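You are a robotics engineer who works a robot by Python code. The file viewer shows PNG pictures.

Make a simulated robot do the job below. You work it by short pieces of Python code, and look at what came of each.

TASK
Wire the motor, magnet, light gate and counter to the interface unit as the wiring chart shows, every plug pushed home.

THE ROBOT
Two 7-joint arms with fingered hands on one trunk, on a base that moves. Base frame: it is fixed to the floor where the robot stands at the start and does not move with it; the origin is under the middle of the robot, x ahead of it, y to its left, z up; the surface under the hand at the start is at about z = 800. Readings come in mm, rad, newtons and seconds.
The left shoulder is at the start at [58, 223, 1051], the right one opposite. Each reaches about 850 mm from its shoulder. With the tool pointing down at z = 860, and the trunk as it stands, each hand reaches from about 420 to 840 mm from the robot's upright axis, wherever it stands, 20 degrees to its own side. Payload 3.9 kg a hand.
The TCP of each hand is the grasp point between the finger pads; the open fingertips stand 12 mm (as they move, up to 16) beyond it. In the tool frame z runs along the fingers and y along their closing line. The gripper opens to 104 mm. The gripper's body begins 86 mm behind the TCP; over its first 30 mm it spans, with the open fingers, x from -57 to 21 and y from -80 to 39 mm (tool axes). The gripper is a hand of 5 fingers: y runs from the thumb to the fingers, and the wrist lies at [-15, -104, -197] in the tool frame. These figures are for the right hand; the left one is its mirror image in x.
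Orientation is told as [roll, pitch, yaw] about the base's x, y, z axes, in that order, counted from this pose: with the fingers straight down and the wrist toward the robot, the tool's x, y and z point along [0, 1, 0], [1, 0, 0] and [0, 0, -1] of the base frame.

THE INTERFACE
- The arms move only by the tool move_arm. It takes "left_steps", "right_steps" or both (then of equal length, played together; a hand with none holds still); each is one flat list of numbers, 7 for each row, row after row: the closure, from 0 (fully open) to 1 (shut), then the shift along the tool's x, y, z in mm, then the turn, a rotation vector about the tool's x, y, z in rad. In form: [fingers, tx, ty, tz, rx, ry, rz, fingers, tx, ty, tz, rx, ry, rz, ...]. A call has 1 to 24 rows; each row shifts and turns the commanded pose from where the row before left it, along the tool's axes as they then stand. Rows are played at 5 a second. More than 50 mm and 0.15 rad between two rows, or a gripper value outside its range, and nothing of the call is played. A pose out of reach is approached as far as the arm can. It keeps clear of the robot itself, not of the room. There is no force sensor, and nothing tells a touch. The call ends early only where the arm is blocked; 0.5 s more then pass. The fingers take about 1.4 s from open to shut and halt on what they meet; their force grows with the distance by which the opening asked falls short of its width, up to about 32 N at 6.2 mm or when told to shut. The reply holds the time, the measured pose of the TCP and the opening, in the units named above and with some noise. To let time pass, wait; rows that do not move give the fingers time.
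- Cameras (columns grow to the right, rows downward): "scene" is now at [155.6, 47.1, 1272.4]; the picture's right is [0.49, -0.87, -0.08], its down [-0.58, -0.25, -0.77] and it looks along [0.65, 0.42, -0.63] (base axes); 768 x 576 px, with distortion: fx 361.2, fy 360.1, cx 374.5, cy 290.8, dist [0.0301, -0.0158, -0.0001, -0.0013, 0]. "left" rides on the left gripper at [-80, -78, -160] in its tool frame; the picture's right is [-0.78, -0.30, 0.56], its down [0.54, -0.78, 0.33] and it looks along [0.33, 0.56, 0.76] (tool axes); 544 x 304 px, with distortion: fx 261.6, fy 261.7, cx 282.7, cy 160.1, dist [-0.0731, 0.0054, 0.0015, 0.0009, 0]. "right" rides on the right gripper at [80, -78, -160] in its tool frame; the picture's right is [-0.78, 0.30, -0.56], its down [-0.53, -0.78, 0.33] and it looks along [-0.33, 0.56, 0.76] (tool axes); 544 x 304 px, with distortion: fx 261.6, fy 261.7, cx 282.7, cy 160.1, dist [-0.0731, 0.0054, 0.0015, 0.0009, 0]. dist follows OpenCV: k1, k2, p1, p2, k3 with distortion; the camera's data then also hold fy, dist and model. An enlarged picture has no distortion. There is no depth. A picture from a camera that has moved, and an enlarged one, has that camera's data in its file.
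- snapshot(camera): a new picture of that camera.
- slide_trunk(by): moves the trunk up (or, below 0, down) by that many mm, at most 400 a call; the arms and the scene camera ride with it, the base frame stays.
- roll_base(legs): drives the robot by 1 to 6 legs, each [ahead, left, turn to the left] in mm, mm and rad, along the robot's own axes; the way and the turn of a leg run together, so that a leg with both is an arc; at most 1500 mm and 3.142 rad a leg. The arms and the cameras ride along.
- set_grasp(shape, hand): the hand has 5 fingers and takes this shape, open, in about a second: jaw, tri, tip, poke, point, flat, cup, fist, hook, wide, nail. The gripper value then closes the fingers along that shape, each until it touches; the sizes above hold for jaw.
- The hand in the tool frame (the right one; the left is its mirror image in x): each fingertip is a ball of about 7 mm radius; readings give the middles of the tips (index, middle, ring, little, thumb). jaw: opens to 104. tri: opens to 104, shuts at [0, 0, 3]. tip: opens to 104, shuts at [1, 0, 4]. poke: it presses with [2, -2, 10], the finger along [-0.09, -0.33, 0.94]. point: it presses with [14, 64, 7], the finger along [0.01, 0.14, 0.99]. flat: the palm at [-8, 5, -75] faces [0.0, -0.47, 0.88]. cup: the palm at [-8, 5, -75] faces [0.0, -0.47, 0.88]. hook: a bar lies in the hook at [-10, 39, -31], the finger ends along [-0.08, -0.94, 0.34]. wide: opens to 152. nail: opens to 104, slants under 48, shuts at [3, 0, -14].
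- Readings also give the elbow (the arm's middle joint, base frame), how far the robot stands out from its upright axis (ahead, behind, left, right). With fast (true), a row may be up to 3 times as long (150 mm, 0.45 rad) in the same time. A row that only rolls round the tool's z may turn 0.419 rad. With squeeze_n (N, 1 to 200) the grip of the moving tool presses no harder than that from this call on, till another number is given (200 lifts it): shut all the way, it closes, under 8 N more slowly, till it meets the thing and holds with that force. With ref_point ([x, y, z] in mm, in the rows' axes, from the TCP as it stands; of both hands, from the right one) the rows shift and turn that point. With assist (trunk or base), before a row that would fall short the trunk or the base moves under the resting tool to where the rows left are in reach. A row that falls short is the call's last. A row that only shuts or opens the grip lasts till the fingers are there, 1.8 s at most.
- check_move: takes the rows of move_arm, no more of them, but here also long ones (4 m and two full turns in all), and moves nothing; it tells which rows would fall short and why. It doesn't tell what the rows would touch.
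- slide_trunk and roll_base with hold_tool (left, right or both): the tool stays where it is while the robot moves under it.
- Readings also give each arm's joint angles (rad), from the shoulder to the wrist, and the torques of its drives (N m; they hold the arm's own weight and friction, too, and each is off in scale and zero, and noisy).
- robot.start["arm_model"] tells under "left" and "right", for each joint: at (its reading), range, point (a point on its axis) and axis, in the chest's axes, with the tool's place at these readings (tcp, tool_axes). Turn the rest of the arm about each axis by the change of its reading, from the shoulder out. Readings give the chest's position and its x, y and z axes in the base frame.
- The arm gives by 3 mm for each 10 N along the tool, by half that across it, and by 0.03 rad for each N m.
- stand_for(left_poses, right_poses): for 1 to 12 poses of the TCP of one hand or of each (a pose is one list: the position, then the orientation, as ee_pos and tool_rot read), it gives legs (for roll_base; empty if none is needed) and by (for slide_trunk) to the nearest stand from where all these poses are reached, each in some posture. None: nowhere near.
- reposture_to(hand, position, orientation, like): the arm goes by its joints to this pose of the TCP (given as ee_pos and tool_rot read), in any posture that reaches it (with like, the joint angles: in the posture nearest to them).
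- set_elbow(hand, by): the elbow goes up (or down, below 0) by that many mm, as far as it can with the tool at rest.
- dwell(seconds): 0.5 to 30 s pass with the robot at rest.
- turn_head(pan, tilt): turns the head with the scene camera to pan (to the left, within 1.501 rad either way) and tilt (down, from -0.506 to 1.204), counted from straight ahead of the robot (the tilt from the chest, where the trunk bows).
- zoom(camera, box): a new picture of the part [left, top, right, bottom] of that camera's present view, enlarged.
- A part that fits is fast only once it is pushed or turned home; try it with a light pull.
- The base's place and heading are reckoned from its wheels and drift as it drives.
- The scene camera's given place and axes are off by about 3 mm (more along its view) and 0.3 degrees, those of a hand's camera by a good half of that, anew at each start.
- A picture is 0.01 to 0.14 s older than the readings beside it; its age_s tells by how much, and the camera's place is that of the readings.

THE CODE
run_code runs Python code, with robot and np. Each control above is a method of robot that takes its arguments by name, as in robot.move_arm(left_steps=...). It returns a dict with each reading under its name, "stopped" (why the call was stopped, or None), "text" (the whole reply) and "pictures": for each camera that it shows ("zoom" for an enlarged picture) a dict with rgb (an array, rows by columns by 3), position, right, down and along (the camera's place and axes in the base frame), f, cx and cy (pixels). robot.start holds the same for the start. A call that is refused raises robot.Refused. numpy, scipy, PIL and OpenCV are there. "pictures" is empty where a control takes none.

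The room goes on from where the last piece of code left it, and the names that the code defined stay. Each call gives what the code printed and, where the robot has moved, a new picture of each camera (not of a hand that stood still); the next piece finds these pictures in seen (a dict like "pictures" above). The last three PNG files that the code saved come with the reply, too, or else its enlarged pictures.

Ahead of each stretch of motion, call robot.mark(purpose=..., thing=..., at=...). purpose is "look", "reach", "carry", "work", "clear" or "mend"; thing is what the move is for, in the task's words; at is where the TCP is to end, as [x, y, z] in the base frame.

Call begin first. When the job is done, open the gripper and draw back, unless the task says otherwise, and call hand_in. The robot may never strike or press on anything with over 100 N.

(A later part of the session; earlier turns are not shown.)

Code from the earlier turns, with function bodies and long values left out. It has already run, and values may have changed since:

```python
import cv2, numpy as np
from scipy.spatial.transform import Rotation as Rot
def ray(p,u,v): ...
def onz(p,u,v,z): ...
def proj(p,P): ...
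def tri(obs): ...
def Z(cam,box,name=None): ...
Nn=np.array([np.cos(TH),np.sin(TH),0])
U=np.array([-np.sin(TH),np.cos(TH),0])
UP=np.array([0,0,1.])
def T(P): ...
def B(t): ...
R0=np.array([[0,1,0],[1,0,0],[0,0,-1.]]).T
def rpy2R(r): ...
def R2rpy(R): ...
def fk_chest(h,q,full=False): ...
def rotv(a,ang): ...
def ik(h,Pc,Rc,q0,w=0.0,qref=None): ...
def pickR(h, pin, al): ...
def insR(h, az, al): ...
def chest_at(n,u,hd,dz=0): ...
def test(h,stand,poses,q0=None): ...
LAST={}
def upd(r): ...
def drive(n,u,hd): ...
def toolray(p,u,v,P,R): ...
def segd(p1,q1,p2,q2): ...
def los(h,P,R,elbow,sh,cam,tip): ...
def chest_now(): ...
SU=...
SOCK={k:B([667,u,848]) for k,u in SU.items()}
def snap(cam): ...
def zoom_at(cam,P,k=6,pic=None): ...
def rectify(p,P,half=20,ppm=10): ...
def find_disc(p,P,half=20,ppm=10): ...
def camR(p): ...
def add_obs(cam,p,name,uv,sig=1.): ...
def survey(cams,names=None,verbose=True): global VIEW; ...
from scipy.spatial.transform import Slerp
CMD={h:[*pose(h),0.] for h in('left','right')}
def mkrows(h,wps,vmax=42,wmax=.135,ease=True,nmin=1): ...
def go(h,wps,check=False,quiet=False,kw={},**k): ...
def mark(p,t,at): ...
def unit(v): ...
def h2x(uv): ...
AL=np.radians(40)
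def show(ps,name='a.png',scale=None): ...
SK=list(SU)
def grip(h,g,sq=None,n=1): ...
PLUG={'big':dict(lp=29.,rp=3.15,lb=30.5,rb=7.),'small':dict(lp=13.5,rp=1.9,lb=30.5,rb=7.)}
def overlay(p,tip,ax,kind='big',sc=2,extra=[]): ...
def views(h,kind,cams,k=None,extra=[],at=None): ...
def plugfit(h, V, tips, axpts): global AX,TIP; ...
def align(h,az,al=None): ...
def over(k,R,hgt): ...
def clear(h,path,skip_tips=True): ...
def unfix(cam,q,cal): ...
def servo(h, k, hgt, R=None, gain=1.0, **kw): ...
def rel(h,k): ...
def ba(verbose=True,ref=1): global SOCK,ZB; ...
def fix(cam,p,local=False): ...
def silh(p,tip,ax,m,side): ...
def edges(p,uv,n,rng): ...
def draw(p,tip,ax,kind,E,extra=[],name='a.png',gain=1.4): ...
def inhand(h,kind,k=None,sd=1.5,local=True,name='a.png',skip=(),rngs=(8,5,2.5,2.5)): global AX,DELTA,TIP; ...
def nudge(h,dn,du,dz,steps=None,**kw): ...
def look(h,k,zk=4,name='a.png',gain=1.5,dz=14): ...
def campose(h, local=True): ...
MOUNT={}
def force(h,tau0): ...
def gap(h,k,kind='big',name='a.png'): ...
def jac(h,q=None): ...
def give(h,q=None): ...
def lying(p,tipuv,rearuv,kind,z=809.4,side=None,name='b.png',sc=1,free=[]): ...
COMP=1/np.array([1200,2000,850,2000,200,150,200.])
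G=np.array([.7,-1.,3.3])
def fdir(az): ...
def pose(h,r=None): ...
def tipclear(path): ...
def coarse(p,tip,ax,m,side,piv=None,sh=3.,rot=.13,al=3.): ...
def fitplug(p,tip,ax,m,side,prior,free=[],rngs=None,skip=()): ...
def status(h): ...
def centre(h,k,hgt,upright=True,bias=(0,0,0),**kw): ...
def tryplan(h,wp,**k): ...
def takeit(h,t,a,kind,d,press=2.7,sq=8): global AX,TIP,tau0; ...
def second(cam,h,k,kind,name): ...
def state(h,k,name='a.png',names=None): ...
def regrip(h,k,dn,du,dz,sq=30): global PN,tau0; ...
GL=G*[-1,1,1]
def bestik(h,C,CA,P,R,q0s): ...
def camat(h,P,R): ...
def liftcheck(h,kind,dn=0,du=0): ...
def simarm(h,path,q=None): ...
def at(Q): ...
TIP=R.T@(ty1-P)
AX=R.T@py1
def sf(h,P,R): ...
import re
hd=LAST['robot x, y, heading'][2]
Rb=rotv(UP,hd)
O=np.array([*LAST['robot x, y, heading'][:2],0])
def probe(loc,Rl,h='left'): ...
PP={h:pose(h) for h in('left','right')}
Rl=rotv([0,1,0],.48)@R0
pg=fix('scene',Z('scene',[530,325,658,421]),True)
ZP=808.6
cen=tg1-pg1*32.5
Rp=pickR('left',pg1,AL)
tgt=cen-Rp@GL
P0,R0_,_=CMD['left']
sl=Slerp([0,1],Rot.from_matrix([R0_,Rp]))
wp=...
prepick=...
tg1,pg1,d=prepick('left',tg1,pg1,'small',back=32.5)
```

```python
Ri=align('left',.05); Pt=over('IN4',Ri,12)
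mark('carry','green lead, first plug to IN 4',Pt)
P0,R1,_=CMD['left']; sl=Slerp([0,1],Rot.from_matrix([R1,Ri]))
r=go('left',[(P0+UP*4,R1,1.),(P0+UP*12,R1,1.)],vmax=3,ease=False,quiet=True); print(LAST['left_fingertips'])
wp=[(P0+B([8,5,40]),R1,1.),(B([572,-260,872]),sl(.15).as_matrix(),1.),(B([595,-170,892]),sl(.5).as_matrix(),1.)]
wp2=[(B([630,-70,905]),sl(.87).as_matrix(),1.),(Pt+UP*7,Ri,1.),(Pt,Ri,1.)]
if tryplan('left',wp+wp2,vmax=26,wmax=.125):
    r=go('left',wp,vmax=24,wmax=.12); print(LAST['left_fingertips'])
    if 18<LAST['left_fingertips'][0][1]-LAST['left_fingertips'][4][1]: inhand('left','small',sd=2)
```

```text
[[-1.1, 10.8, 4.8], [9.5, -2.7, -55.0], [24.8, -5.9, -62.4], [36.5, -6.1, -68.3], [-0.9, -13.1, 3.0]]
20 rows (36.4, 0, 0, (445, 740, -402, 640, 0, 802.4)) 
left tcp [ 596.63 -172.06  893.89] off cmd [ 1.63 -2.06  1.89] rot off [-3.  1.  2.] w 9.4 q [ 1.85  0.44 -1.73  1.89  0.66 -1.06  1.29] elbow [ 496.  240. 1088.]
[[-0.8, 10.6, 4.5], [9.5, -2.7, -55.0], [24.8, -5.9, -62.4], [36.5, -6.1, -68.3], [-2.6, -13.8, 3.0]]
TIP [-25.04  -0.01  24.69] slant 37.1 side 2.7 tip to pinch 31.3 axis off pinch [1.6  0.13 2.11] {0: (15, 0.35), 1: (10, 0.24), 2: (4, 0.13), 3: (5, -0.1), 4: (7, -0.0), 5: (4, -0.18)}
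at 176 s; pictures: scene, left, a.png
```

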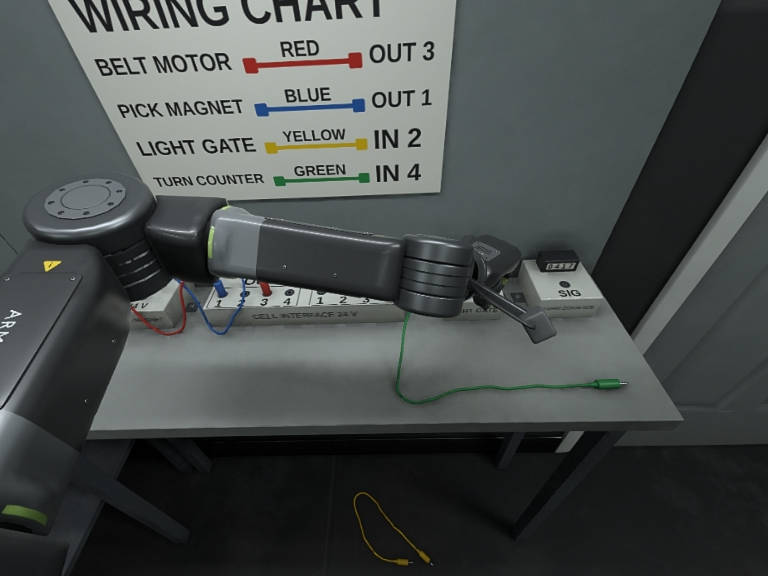

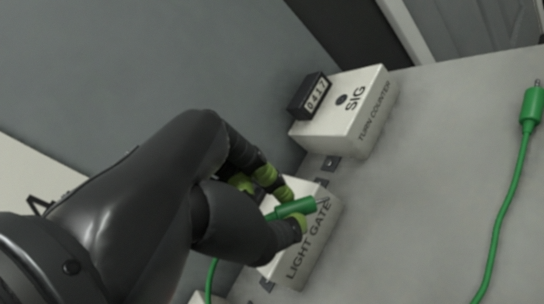

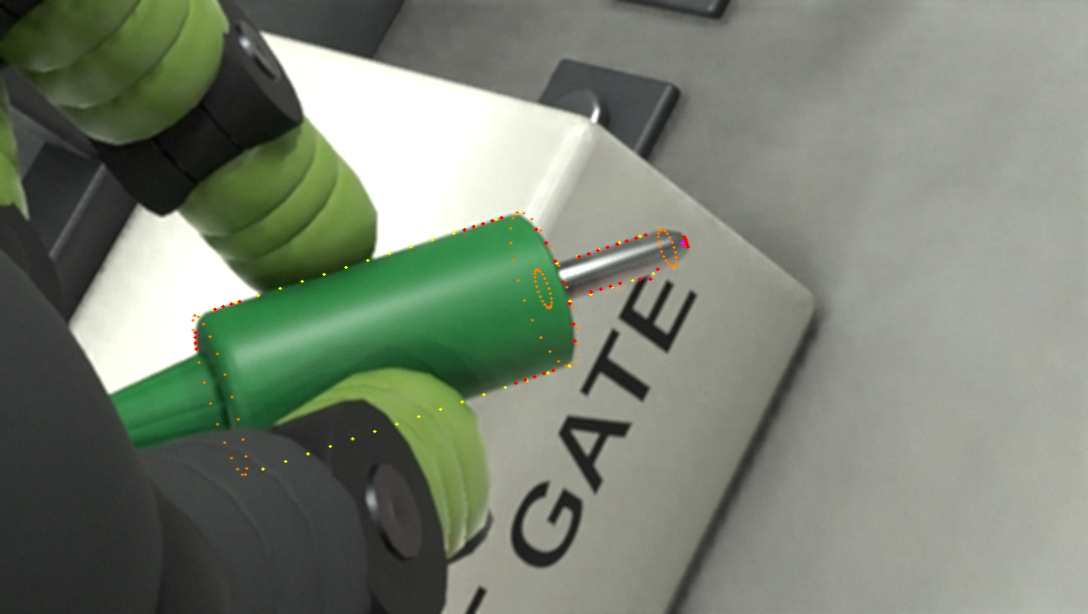

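```python
Ri=align('left',.05); Pt=over('IN4',Ri,9)
wp2=[(B([630,-70,903]),sl(.87).as_matrix(),1.),(Pt+UP*7,Ri,1.),(Pt,Ri,1.)]
r=go('left',wp2,vmax=24,wmax=.125); print(LAST['left_fingertips'])
def measure(h,k,kind,others):
    survey([h]+others,[x for x in SK if abs(SU[x]-SU[k])<160],verbose=False); ba(False)
    ft=LAST[h+'_fingertips']
    if ft[0][1]-ft[4][1]<16: print('EMPTY'); return
    inhand(h,kind,k,sd=2.5)
    for c,nm in zip(others,('b.png','c.png')): second(c,h,k,kind,nm)
measure('left','IN4','small',['scene','right'])
```

```text
left tcp [661.26 -25.64 893.58] off cmd [ 0.05 -1.73  1.88] rot off [-2.  4.  1.] w 9.0 q [ 2.13  0.75 -2.13  2.04  0.53 -0.7   0.35] elbow [ 455.  344. 1140.]
[[-1.5, 9.9, 3.5], [9.5, -2.7, -55.0], [24.8, -5.9, -62.4], [36.5, -6.1, -68.3], [-0.2, -13.9, 2.4]]
(40, 'right') 5 off [-0.43 -0.08 -0.09  0.45 -0.91  0.37] maxres 0.08
(40, 'scene') 2 off [ 0.1   0.   -0.02 -0.01  0.26  0.03] maxres 0.02
TIP [-22.76  -2.    26.74] slant 40.3 side -0.1 tip to pinch 32.1 axis off pinch [2.57 0.08 3.04] {0: (15, 0.39), 1: (10, 0.91), 2: (4, -0.07), 3: (5, -0.08), 4: (7, -0.09), 5: (4, -0.24)}
tip-socket (local) [ 2.6   0.36 11.76] lean [2.83 2.94] delta [-0.15 -0.03  0.16]
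at 179 s; pictures: scene, left, a.png, b.png, c.png
```

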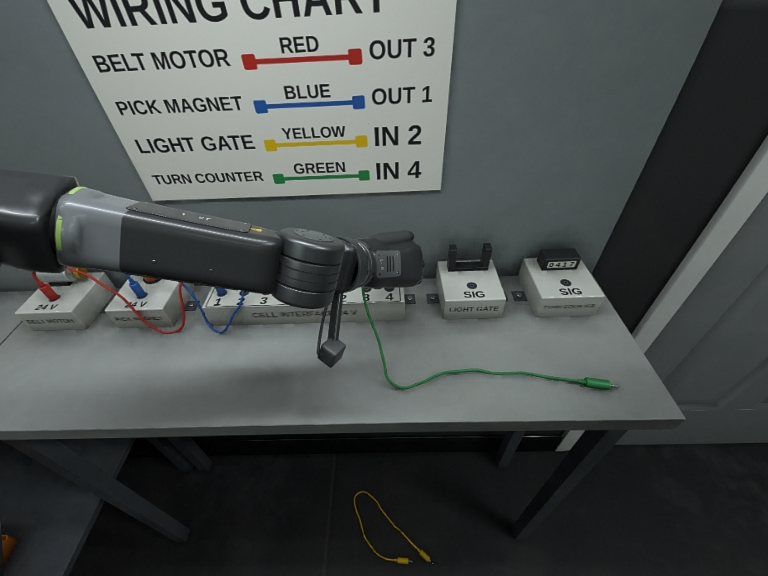

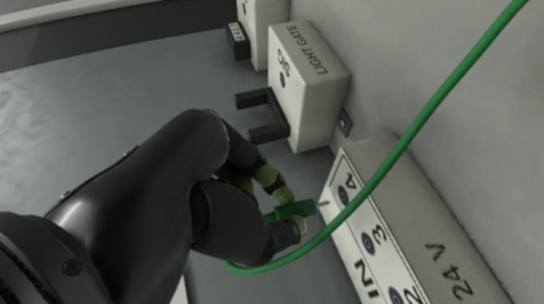

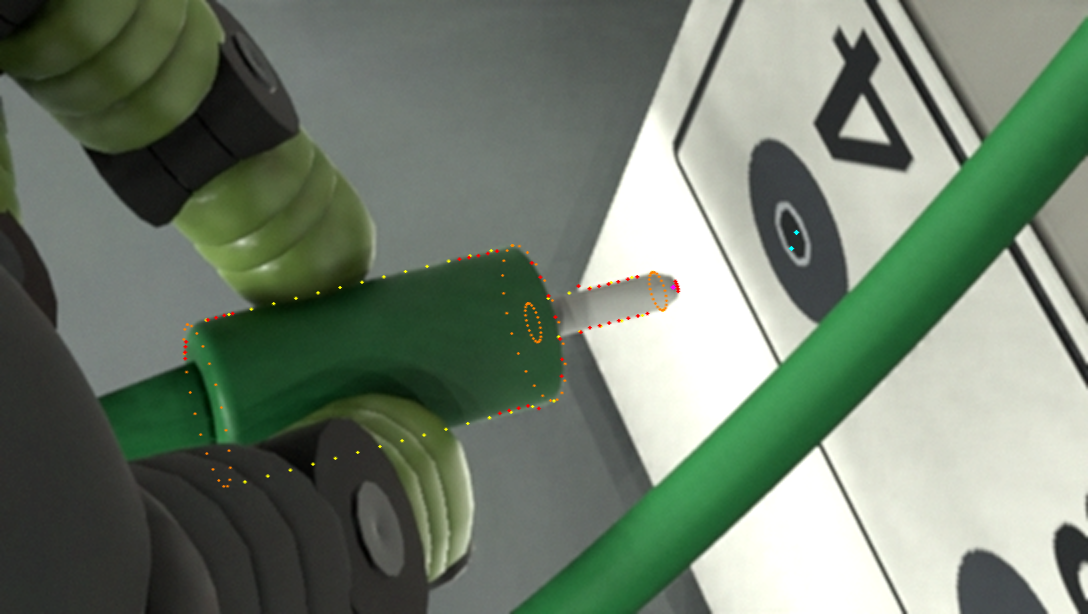

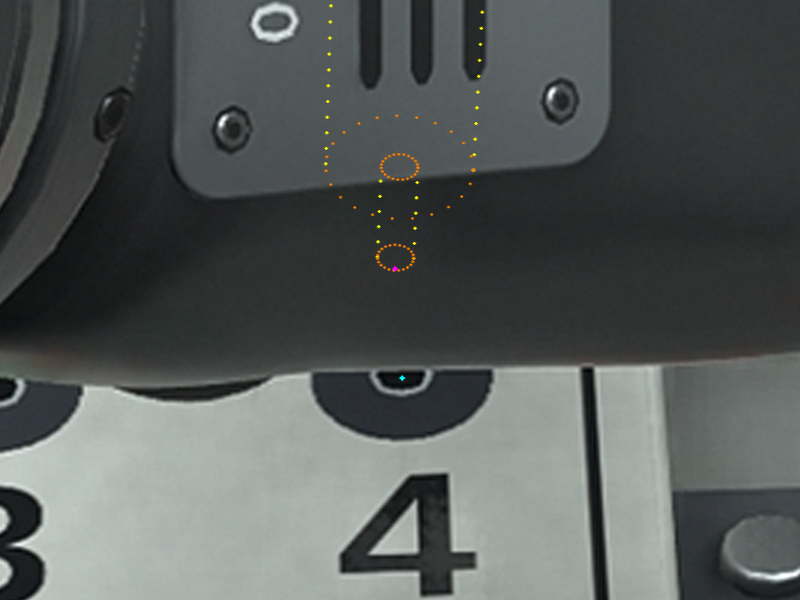

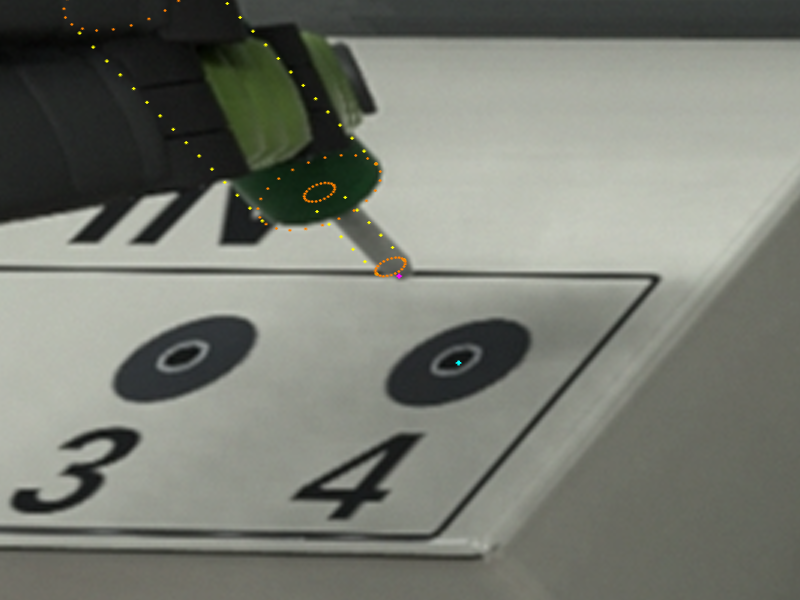

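```python
def slide(h,dl):
    global TIP
    TIP=TIP+unit(TIP-MOUNT[h][0])*dl
slide('left',.8)
r=centre('left','IN4',2.5,vmax=4,wmax=.05,kw=dict(squeeze_n=5.5))
measure('left','IN4','small',['right'])
```

```text
left tcp [659.   -24.17 884.79] off cmd [-0.62 -1.93  1.57] rot off [1. 0. 1.] w 7.1 q [ 2.1   0.78 -2.12  2.04  0.53 -0.65  0.37] elbow [ 454.  352. 1133.]
(41, 'left') 3 off [ 0.19 -0.17  0.06  0.49  0.94  0.92] maxres 0.04
(41, 'right') 5 off [-0.59 -0.13 -0.04  0.59 -0.62  0.24] maxres 0.08
TIP [-21.87  -1.88  28.49] slant 43.3 side -0.1 tip to pinch 32.8 axis off pinch [2.87 0.17 3.05] {0: (16, 0.33), 1: (10, 0.35), 2: (4, -0.13), 3: (5, 0.1), 4: (7, 0.01), 5: (4, -0.07)}
tip-socket (local) [0.66 0.06 1.58] lean [3.24 0.16] delta [-0.12 -0.11 -0.39]
at 180 s; pictures: scene, left, a.png, b.png
```

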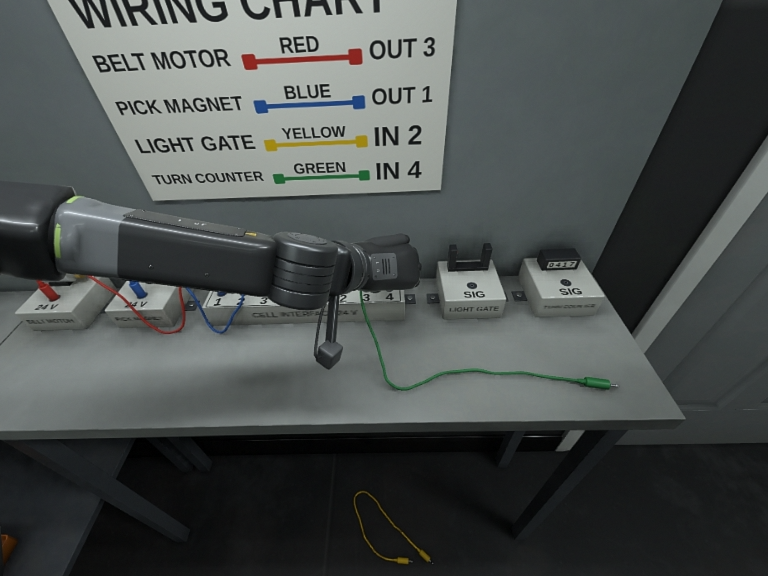

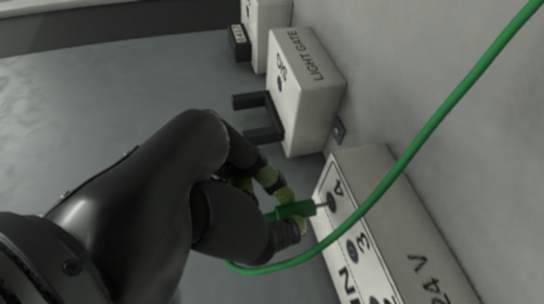

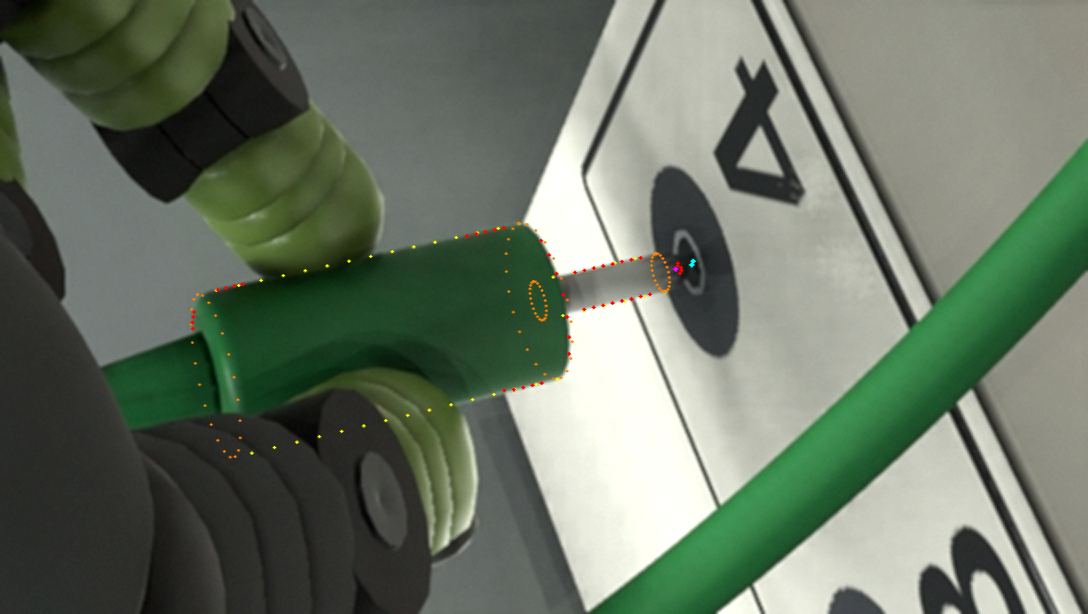

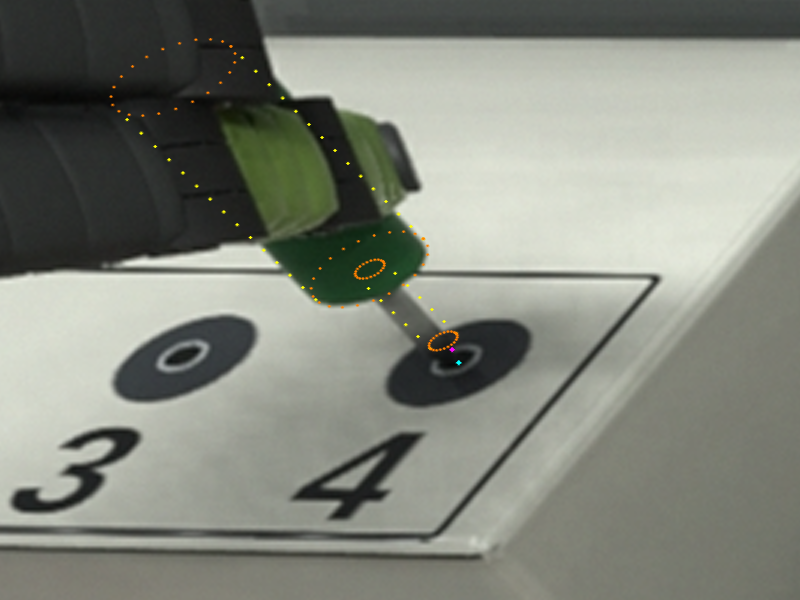

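```python
print(PLUG, G, GL, TIP, AX, DELTA, COMP)
measure('left','IN4','small',['right'])
```

```text
{'big': {'lp': 29.366238487867125, 'rp': 3.02748178398497, 'lb': 29.55926616030293, 'rb': 6.87033227529931}, 'small': {'lp': 13.42, 'rp': 1.71, 'lb': 29.67, 'rb': 6.87}} [ 0.7 -1.   3.3] [-0.7 -1.   3.3] [-21.87  -1.88  28.49] [-0.73 -0.    0.69] [-0.07 -0.15 -0.39] [0.   0.   0.   0.   0.01 0.01 0.01]
(42, 'left') 3 off [ 0.17 -0.14  0.11  0.5   0.85  0.94] maxres 0.03
(42, 'right') 5 off [-0.34 -0.07 -0.08  0.42 -0.72  0.42] maxres 0.09
TIP [-21.81  -1.79  28.67] slant 43.5 side -0.0 tip to pinch 32.9 axis off pinch [2.9  0.22 3.06] {0: (16, 0.25), 1: (10, 0.09), 2: (4, -0.13), 3: (5, 0.15), 4: (7, 0.07), 5: (4, -0.03)}
tip-socket (local) [ 0.85 -0.    1.58] lean [3.5  0.09] delta [-0.06 -0.12 -0.36]
at 180 s; pictures: a.png, b.png
```

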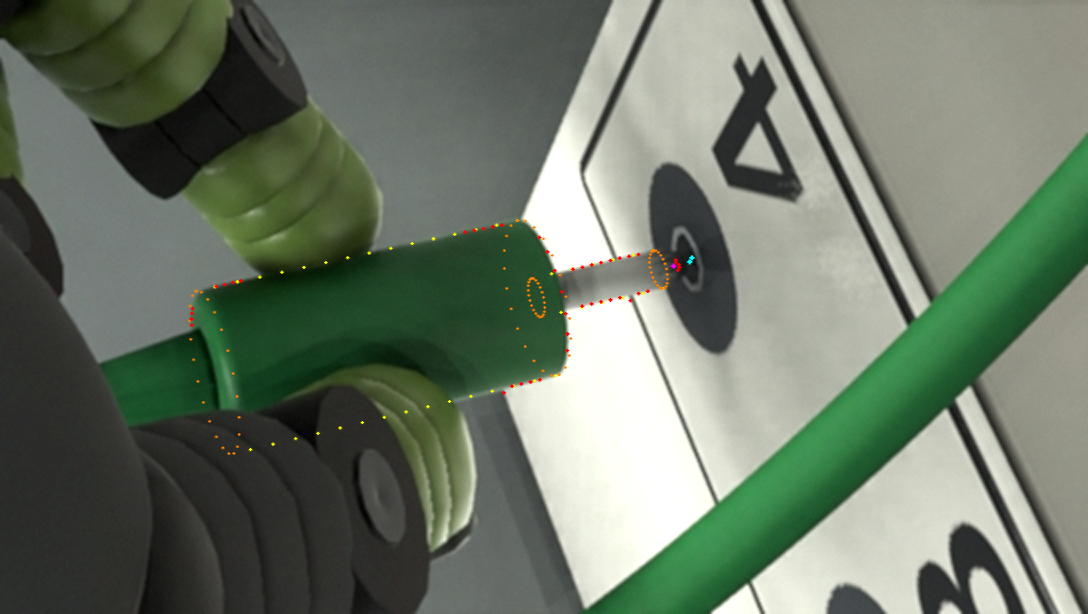

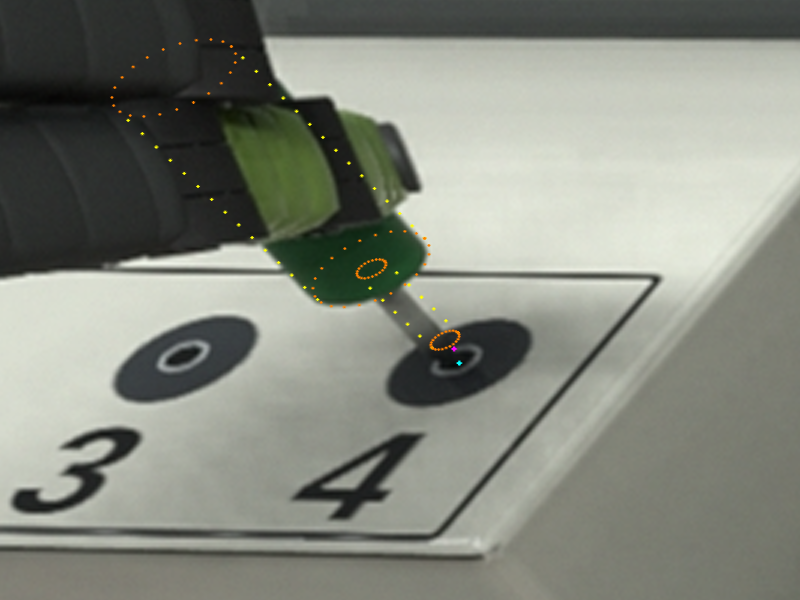

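```python
mark('work','green plug into IN 4',CMD['left'][0]+B([0.5,0,-9]))
tau0=np.array(LAST['left_joint torques'])
P,R,g=CMD['left']
go('left',[(P+B([-.5,0,-1.5]),R,g),(P+B([-.4,0,-4]),R,g),(P+B([.5,0,-9]),R,g)],vmax=2.5,ease=False)
p=state('left','IN4')
print(LAST['left_fingertips'])
show([zoom_at('right',SOCK['IN4']+UP*10,k=6)],'b.png')
```

```text
left tcp [659.75 -22.17 877.1 ] off cmd [-0.37  0.07  2.88] rot off [ 2. -2. -1.] w 6.2 q [ 2.08  0.79 -2.11  2.03  0.5  -0.65  0.38] elbow [ 452.  356. 1125.]
(42, 'right') 5 off [-0.34 -0.07 -0.08  0.41 -0.71  0.43] maxres 0.1
(43, 'left') 3 off [-0.35 -0.15  0.34 -0.72 -0.45 -0.18] maxres 0.1
pinch rel socket [-2.19  1.35 27.05] along fingers -2.1 tips [-0.7 10.   5.7] [  1.4 -13.    3.6] F [-1.25  1.32 -2.56]
[[-0.7, 10.0, 5.7], [9.4, -2.8, -53.3], [25.0, -5.8, -62.1], [37.2, -7.3, -67.3], [1.4, -13.0, 3.6]]
at 181 s; pictures: scene, left, a.png, b.png
```

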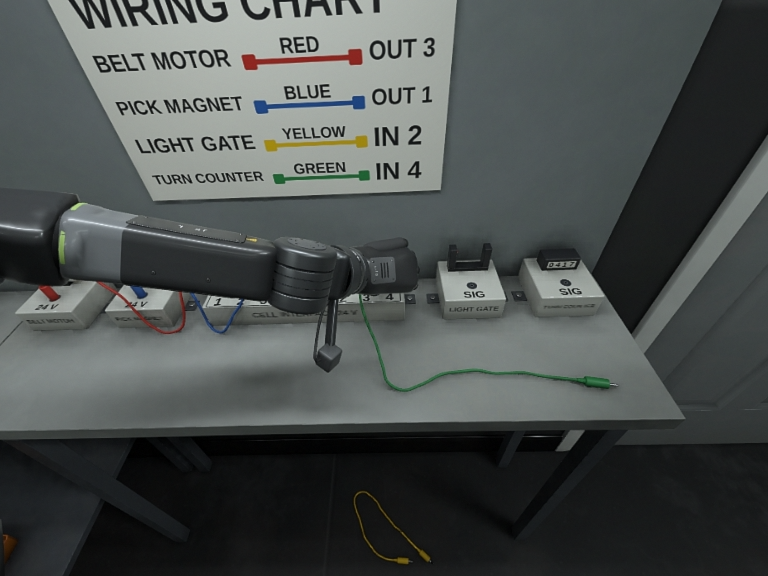

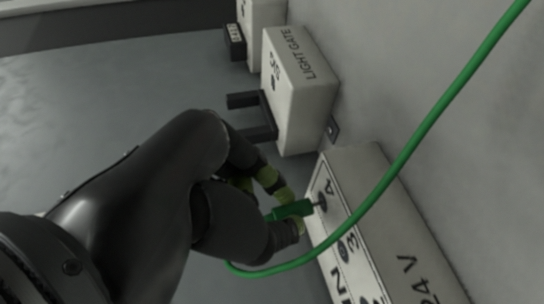

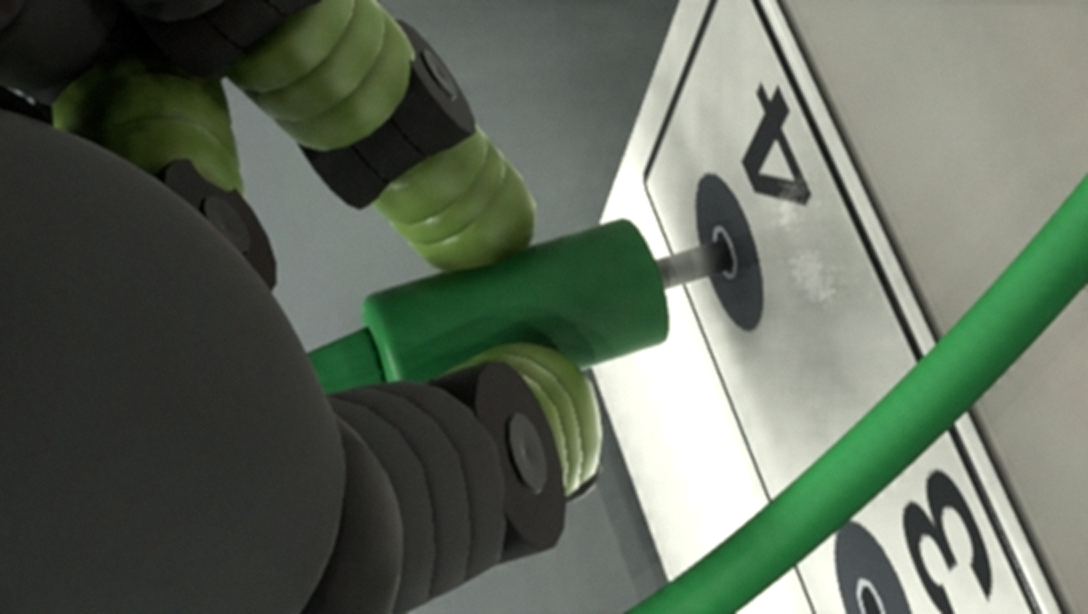

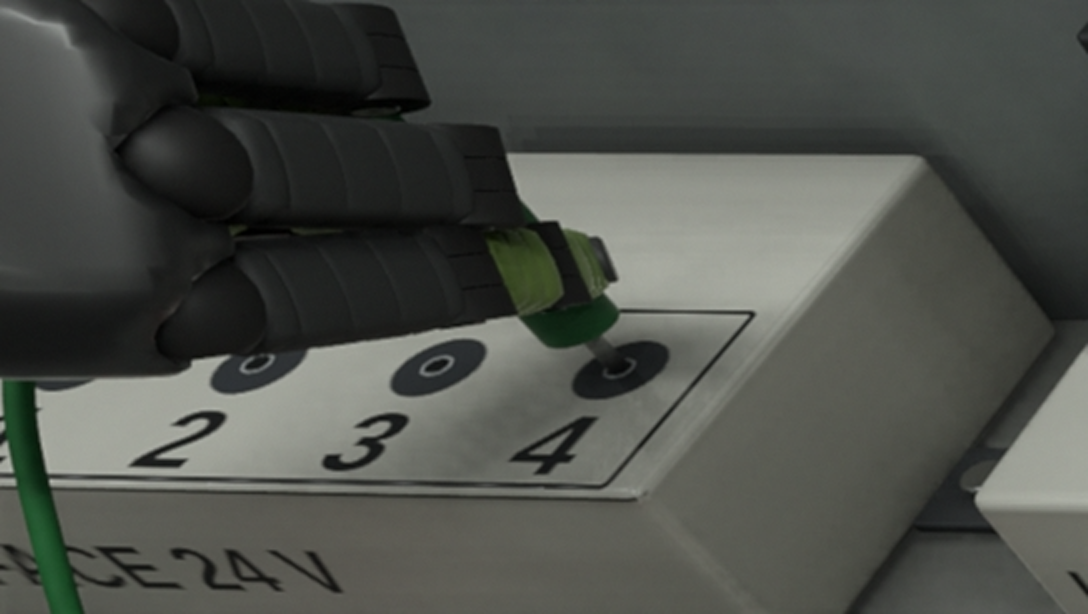

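```python
inhand('left','small','IN4',sd=3,skip=())
print(give('left'))
```

```text
TIP [-20.55   0.66  27.46] slant 41.1 side 3.3 tip to pinch 30.8 axis off pinch [2.29 0.4  2.6 ] {0: (12, 0.32), 1: (10, -0.19), 2: (4, -0.09), 3: (5, 0.06), 4: (6, 0.14), 5: (4, 0.11)}
tip-socket (local) [ 2.03 -0.66 -3.61] lean [ 1.34 -3.3 ] delta [ 0.31 -0.31  0.34]
[ 0.17 -0.16  0.54]
at 181 s; pictures: a.png
```

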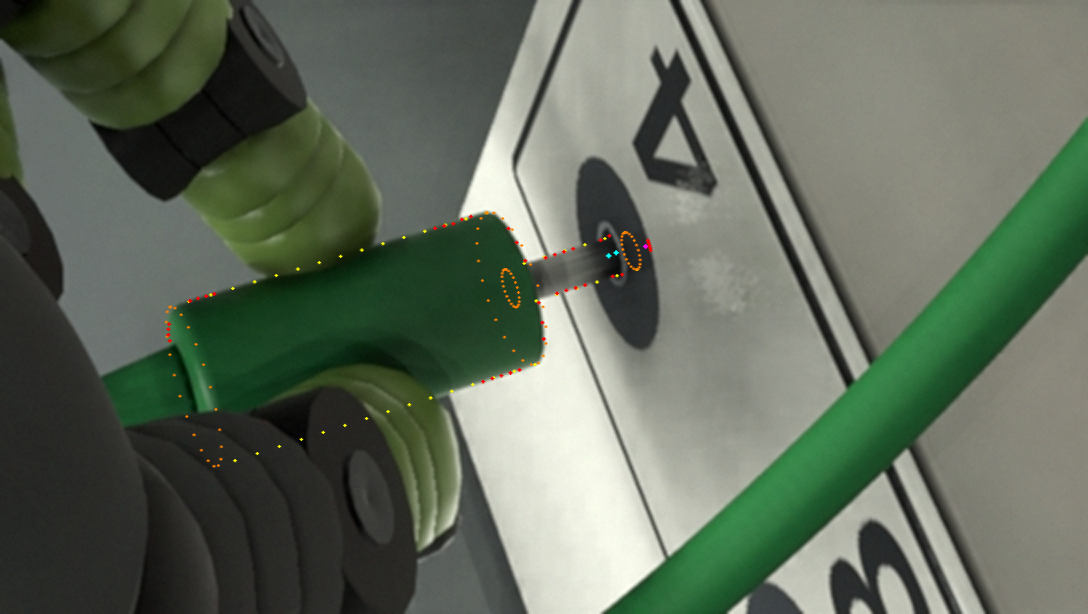

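```python
h='left'
P0,R1,g=CMD[h]; dn,du,dz=3.0,-1.2,7.5
mark('work','green plug into IN 4',P0+B([dn,du,dz]))
go(h,[(P0+B([dn*.15,du*.3,dz*.3]),R1,.86),(P0+B([dn*.6,du*.7,dz*.6]),R1,.84),(P0+B([dn,du,dz]),R1,.84)],nmin=3,vmax=6,ease=False)
tau0=np.array(LAST[h+'_joint torques'])
p=state('left','IN4')
show([zoom_at('right',SOCK['IN4']+UP*10,k=6)],'b.png')
```

```text
left tcp [662.48 -23.85 882.92] off cmd [-0.64 -0.41  1.2 ] rot off [3. 3. 0.] w 13.7 q [ 2.09  0.77 -2.12  2.02  0.53 -0.64  0.37] elbow [ 456.  349. 1131.]
(43, 'left') 3 off [-0.29 -0.2   0.4  -0.64 -0.37 -0.23] maxres 0.1
(44, 'left') 3 off [-1.17  0.66 -0.62 -0.83 -1.15  0.47] maxres 0.06
pinch rel socket [ 0.93 -2.3  34.17] along fingers 0.8 tips [-0.5 15.3  4.6] [  1.5 -16.    3.4] F [0. 0. 0.]
at 183 s; pictures: scene, left, a.png, b.png
```

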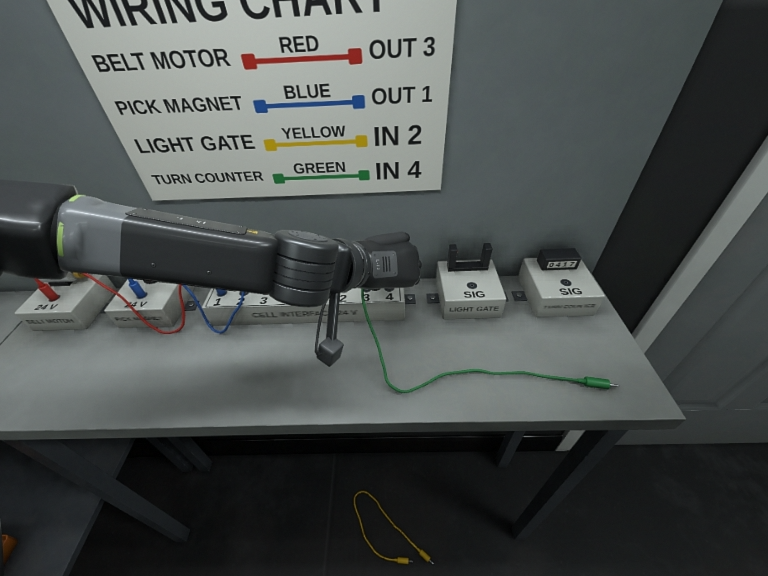

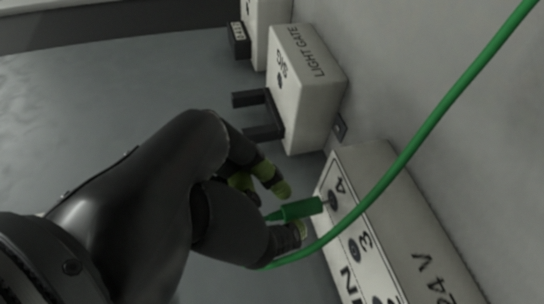

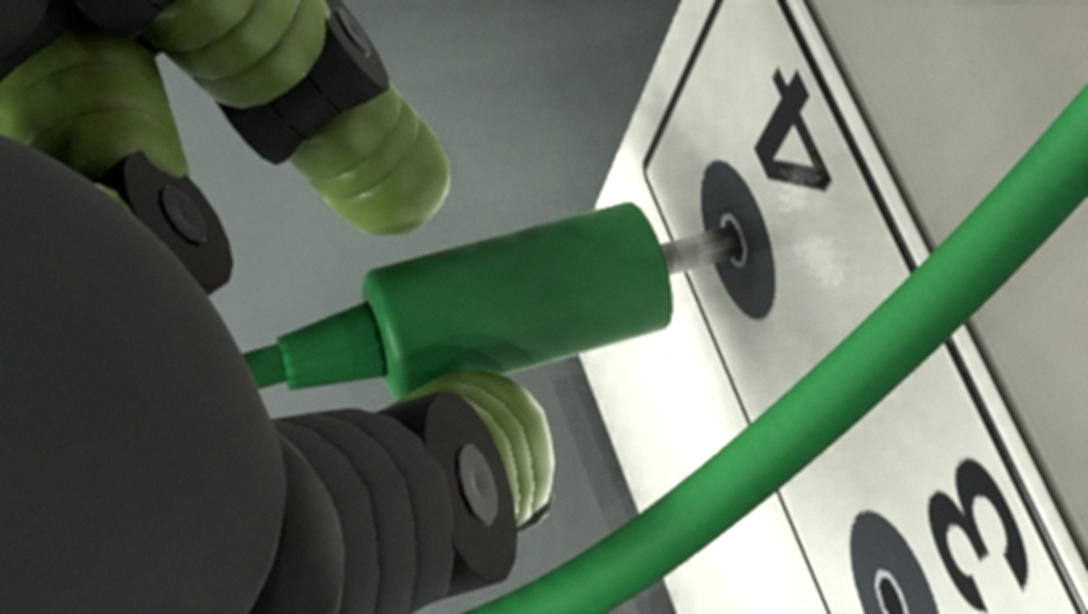

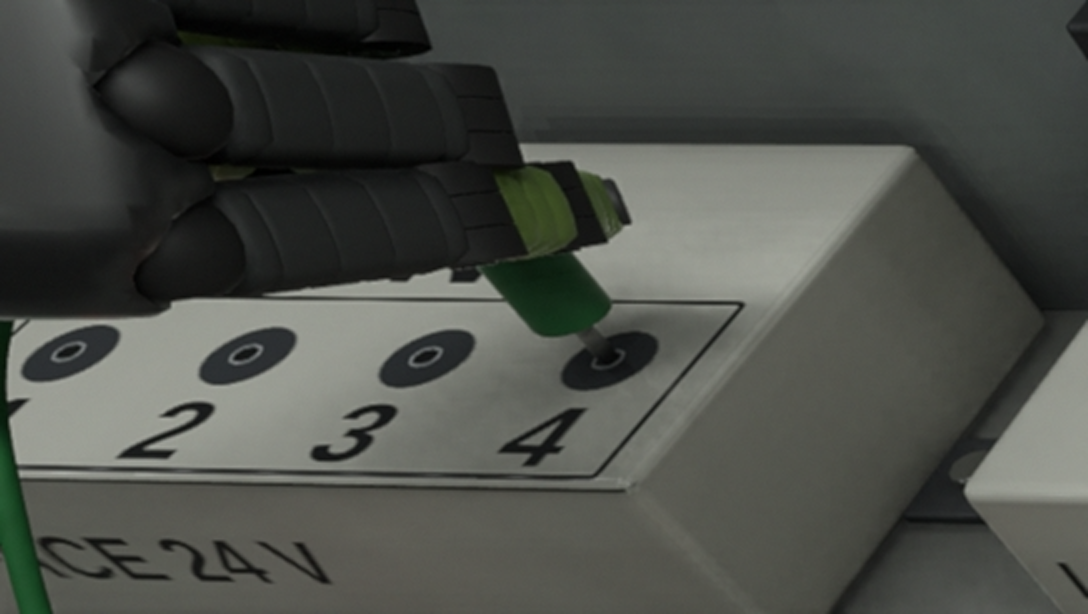

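```python
def standing(h,k,kind,dep=4,name='a.png',cam=None,zk=4.4):
    cam=cam or h
    raw=zoom_at(cam,SOCK[k]+UP*20,k=zk); p=fix(cam,raw,True); P,R=campose(h,True)
    S=SOCK[k]
    def prior(t,a):
        d=S-t; d=d-a*(d@a); return [d@Nn/.15,d@U/.15,a@Nn*8,a@U*8]
    t,a,_,info,E=fitplug(p,S-UP*dep,-UP,PLUG[kind],R[:,1],prior,rngs=(10,6,3,2.5))
    ft=np.array(LAST[h+'_fingertips']); g=P+R@((ft[0]+ft[4])/2); d=g-t; al=-(d@a); d=d-a*(d@a)
    print(cam,'tip-socket',T(t-S),'lean of top',-np.degrees(T(a)[:2]),'pinch off axis',T(d),'pinch above barrel front %.1f'%(al-PLUG[kind]['lp']),info)
    draw(p,t,a,kind,E,name=name); return t,a
t,a=standing('left','IN4','small')
t,a=standing('left','IN4','small',cam='right',name='b.png',zk=6)
```

```text
left tip-socket [-0.21  0.01 -3.21] lean of top [ 2.65 -0.12] pinch off axis [-0.6  -2.23  0.02] pinch above barrel front 24.0 {0: (15, 0.46), 1: (10, -0.0), 2: (4, -0.1), 3: (5, -0.09), 4: (7, 0.05), 5: (4, -0.35)}
right tip-socket [-0.17  0.07 -2.45] lean of top [ 3.69 -0.64] pinch off axis [-1.26 -1.96  0.06] pinch above barrel front 23.2 {0: (12, -0.23), 1: (10, 0.29), 2: (2, 0.47), 3: (5, -0.05), 4: (7, 1.36), 5: (4, 1.81)}
at 183 s; pictures: a.png, b.png
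```

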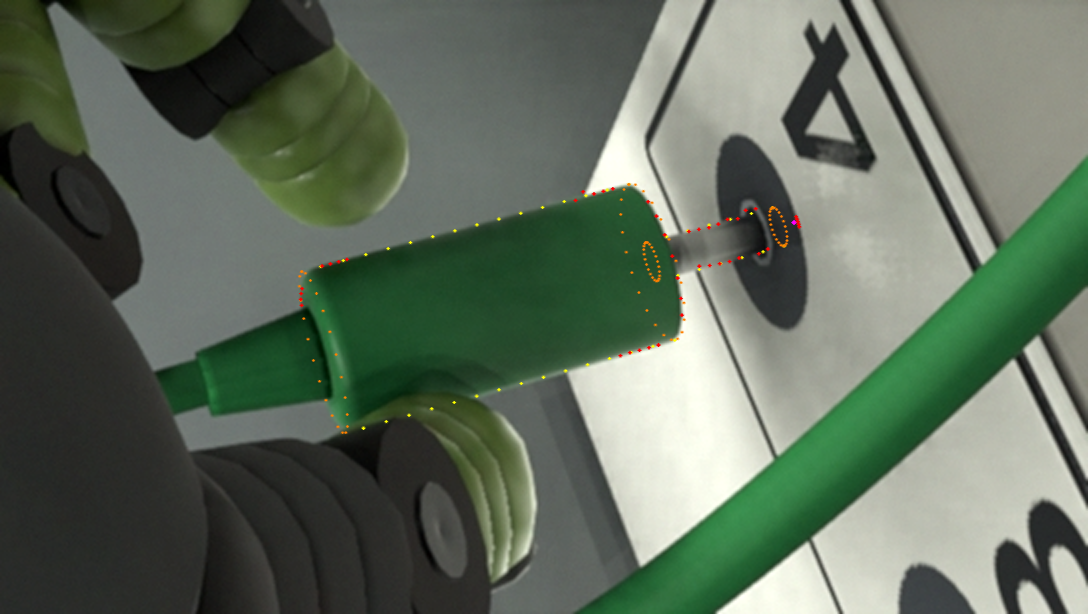

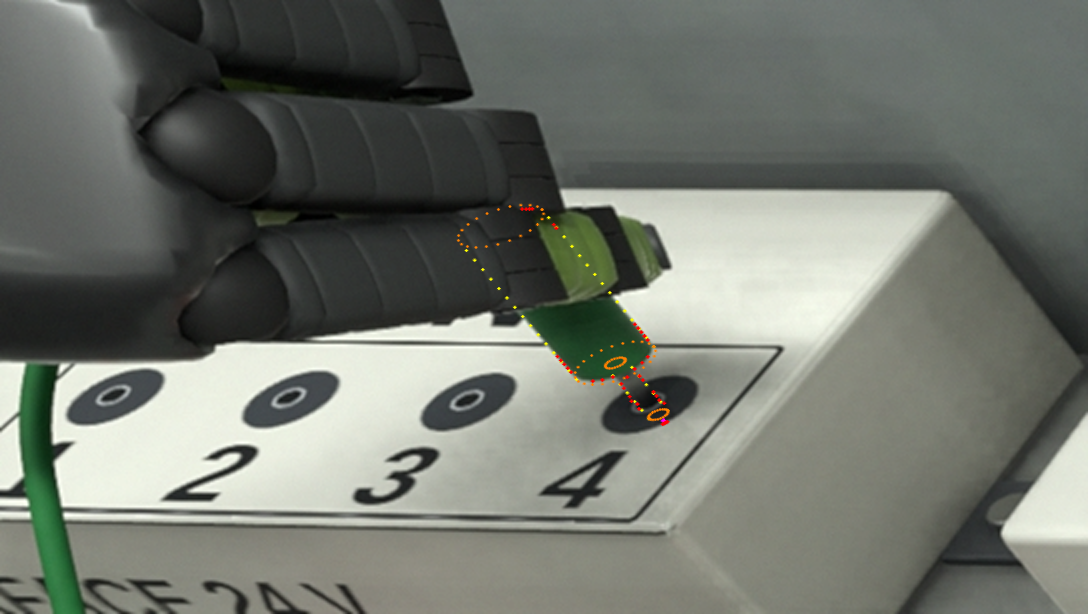

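```python
h='left'
nudge(h,2.0,1.0,-2.0,quiet=True,nmin=1)
grip(h,1.,30); status(h); tau0=np.array(LAST[h+'_joint torques']); PN=CMD[h][0].copy()
p=state(h,'IN4'); print(give(h))
t,a=standing('left','IN4','small')
```

```text
left tcp [665.74 -24.14 881.79] off cmd [ 0.62 -1.7   2.07] rot off [ 1.  1. -0.] w 3.4 q [ 2.09  0.78 -2.12  2.01  0.53 -0.64  0.37] elbow [ 453.  353. 1128.]
(44, 'left') 3 off [-1.21  0.64 -0.57 -0.85 -1.18  0.45] maxres 0.06
(45, 'left') 3 off [ 0.29  0.14 -0.61  0.29  0.69  0.37] maxres 0.02
pinch rel socket [ 2.05 -1.56 30.95] along fingers 2.0 tips [-1.3 10.8  4.6] [  0.3 -10.4   3.3] F [0. 0. 0.]
[ 0.17 -0.16  0.54]
left tip-socket [-0.15  0.08 -3.06] lean of top [-0.01 -3.48] pinch off axis [2.21 0.43 0.03] pinch above barrel front 20.6 {0: (16, 0.09), 1: (10, 0.2), 2: (1, -0.13), 3: (5, -0.16), 4: (7, -0.1), 5: (4, -0.62)}
at 185 s; pictures: scene, left, a.png
```

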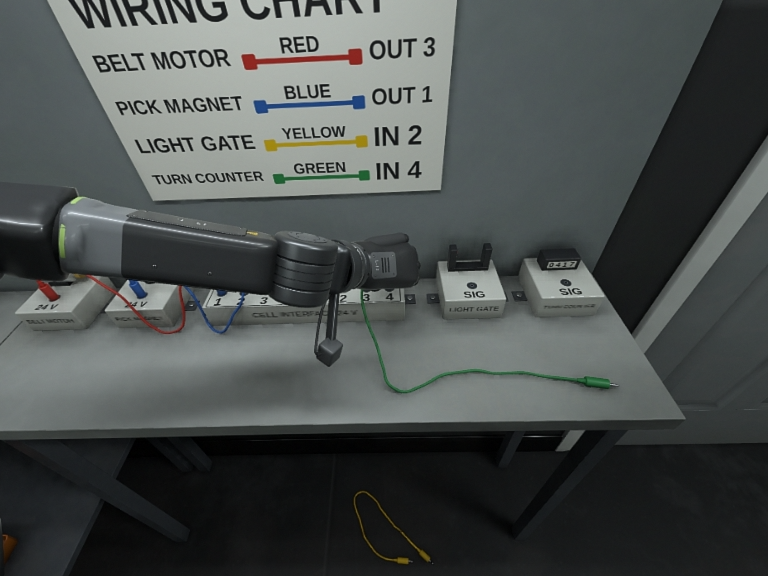

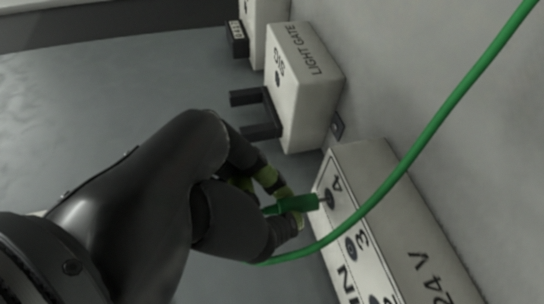

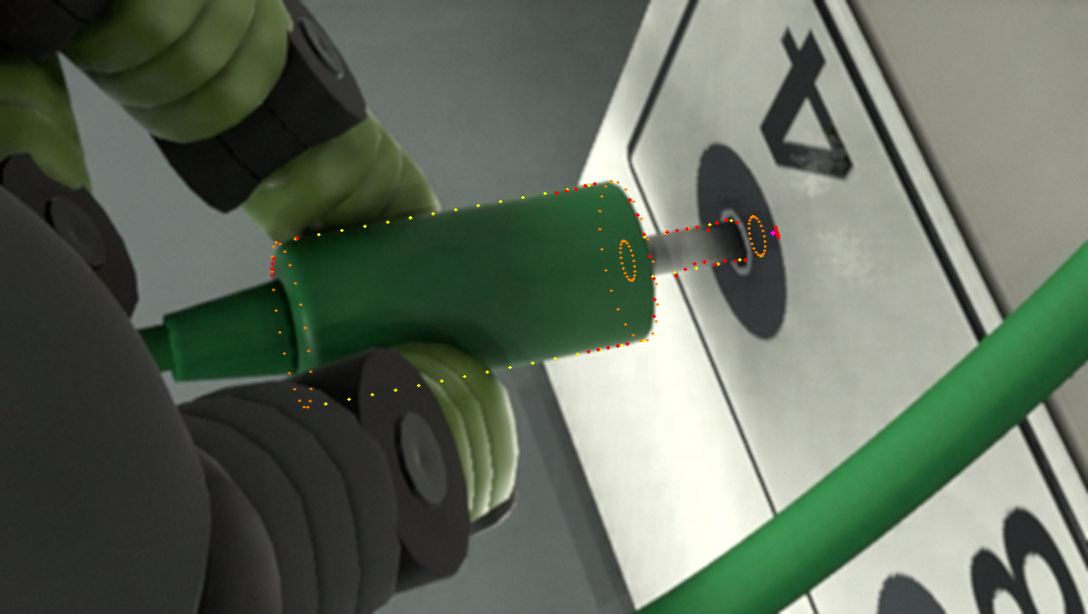

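```python
h='left'; P,R,g=CMD[h]
mark('work','green plug into IN 4',P+B([0,1.5,-10]))
go(h,[(P+B([-.4,1.6,-2]),R,g),(P+B([-1.2,2.3,-9]),R,g),(P+B([-1.5,2.5,-21]),R,g)],vmax=5,ease=False)
p=state(h,'IN4')
show([zoom_at('right',SOCK['IN4']+UP*10,k=6)],'b.png')
```

```text
left tcp [662.94 -23.4  873.75] off cmd [-0.68 -3.46 15.03] rot off [ -6. -20.  -1.] w 4.0 q [ 2.03  0.79 -2.1   2.01  0.43 -0.64  0.41] elbow [ 456.  354. 1117.]
(45, 'left') 3 off [ 0.25  0.11 -0.64  0.33  0.58  0.32] maxres 0.02
(46, 'left') 3 off [ 0.68  0.24  0.3  -0.47  1.88  0.89] maxres 0.03
pinch rel socket [ 1.49 -2.34 24.56] along fingers 1.4 tips [ 0.3 11.8  4.9] [ 3.9 -8.4  2. ] F [ -0.31  -0.57 -19.38]
at 186 s; pictures: scene, left, a.png, b.png
```

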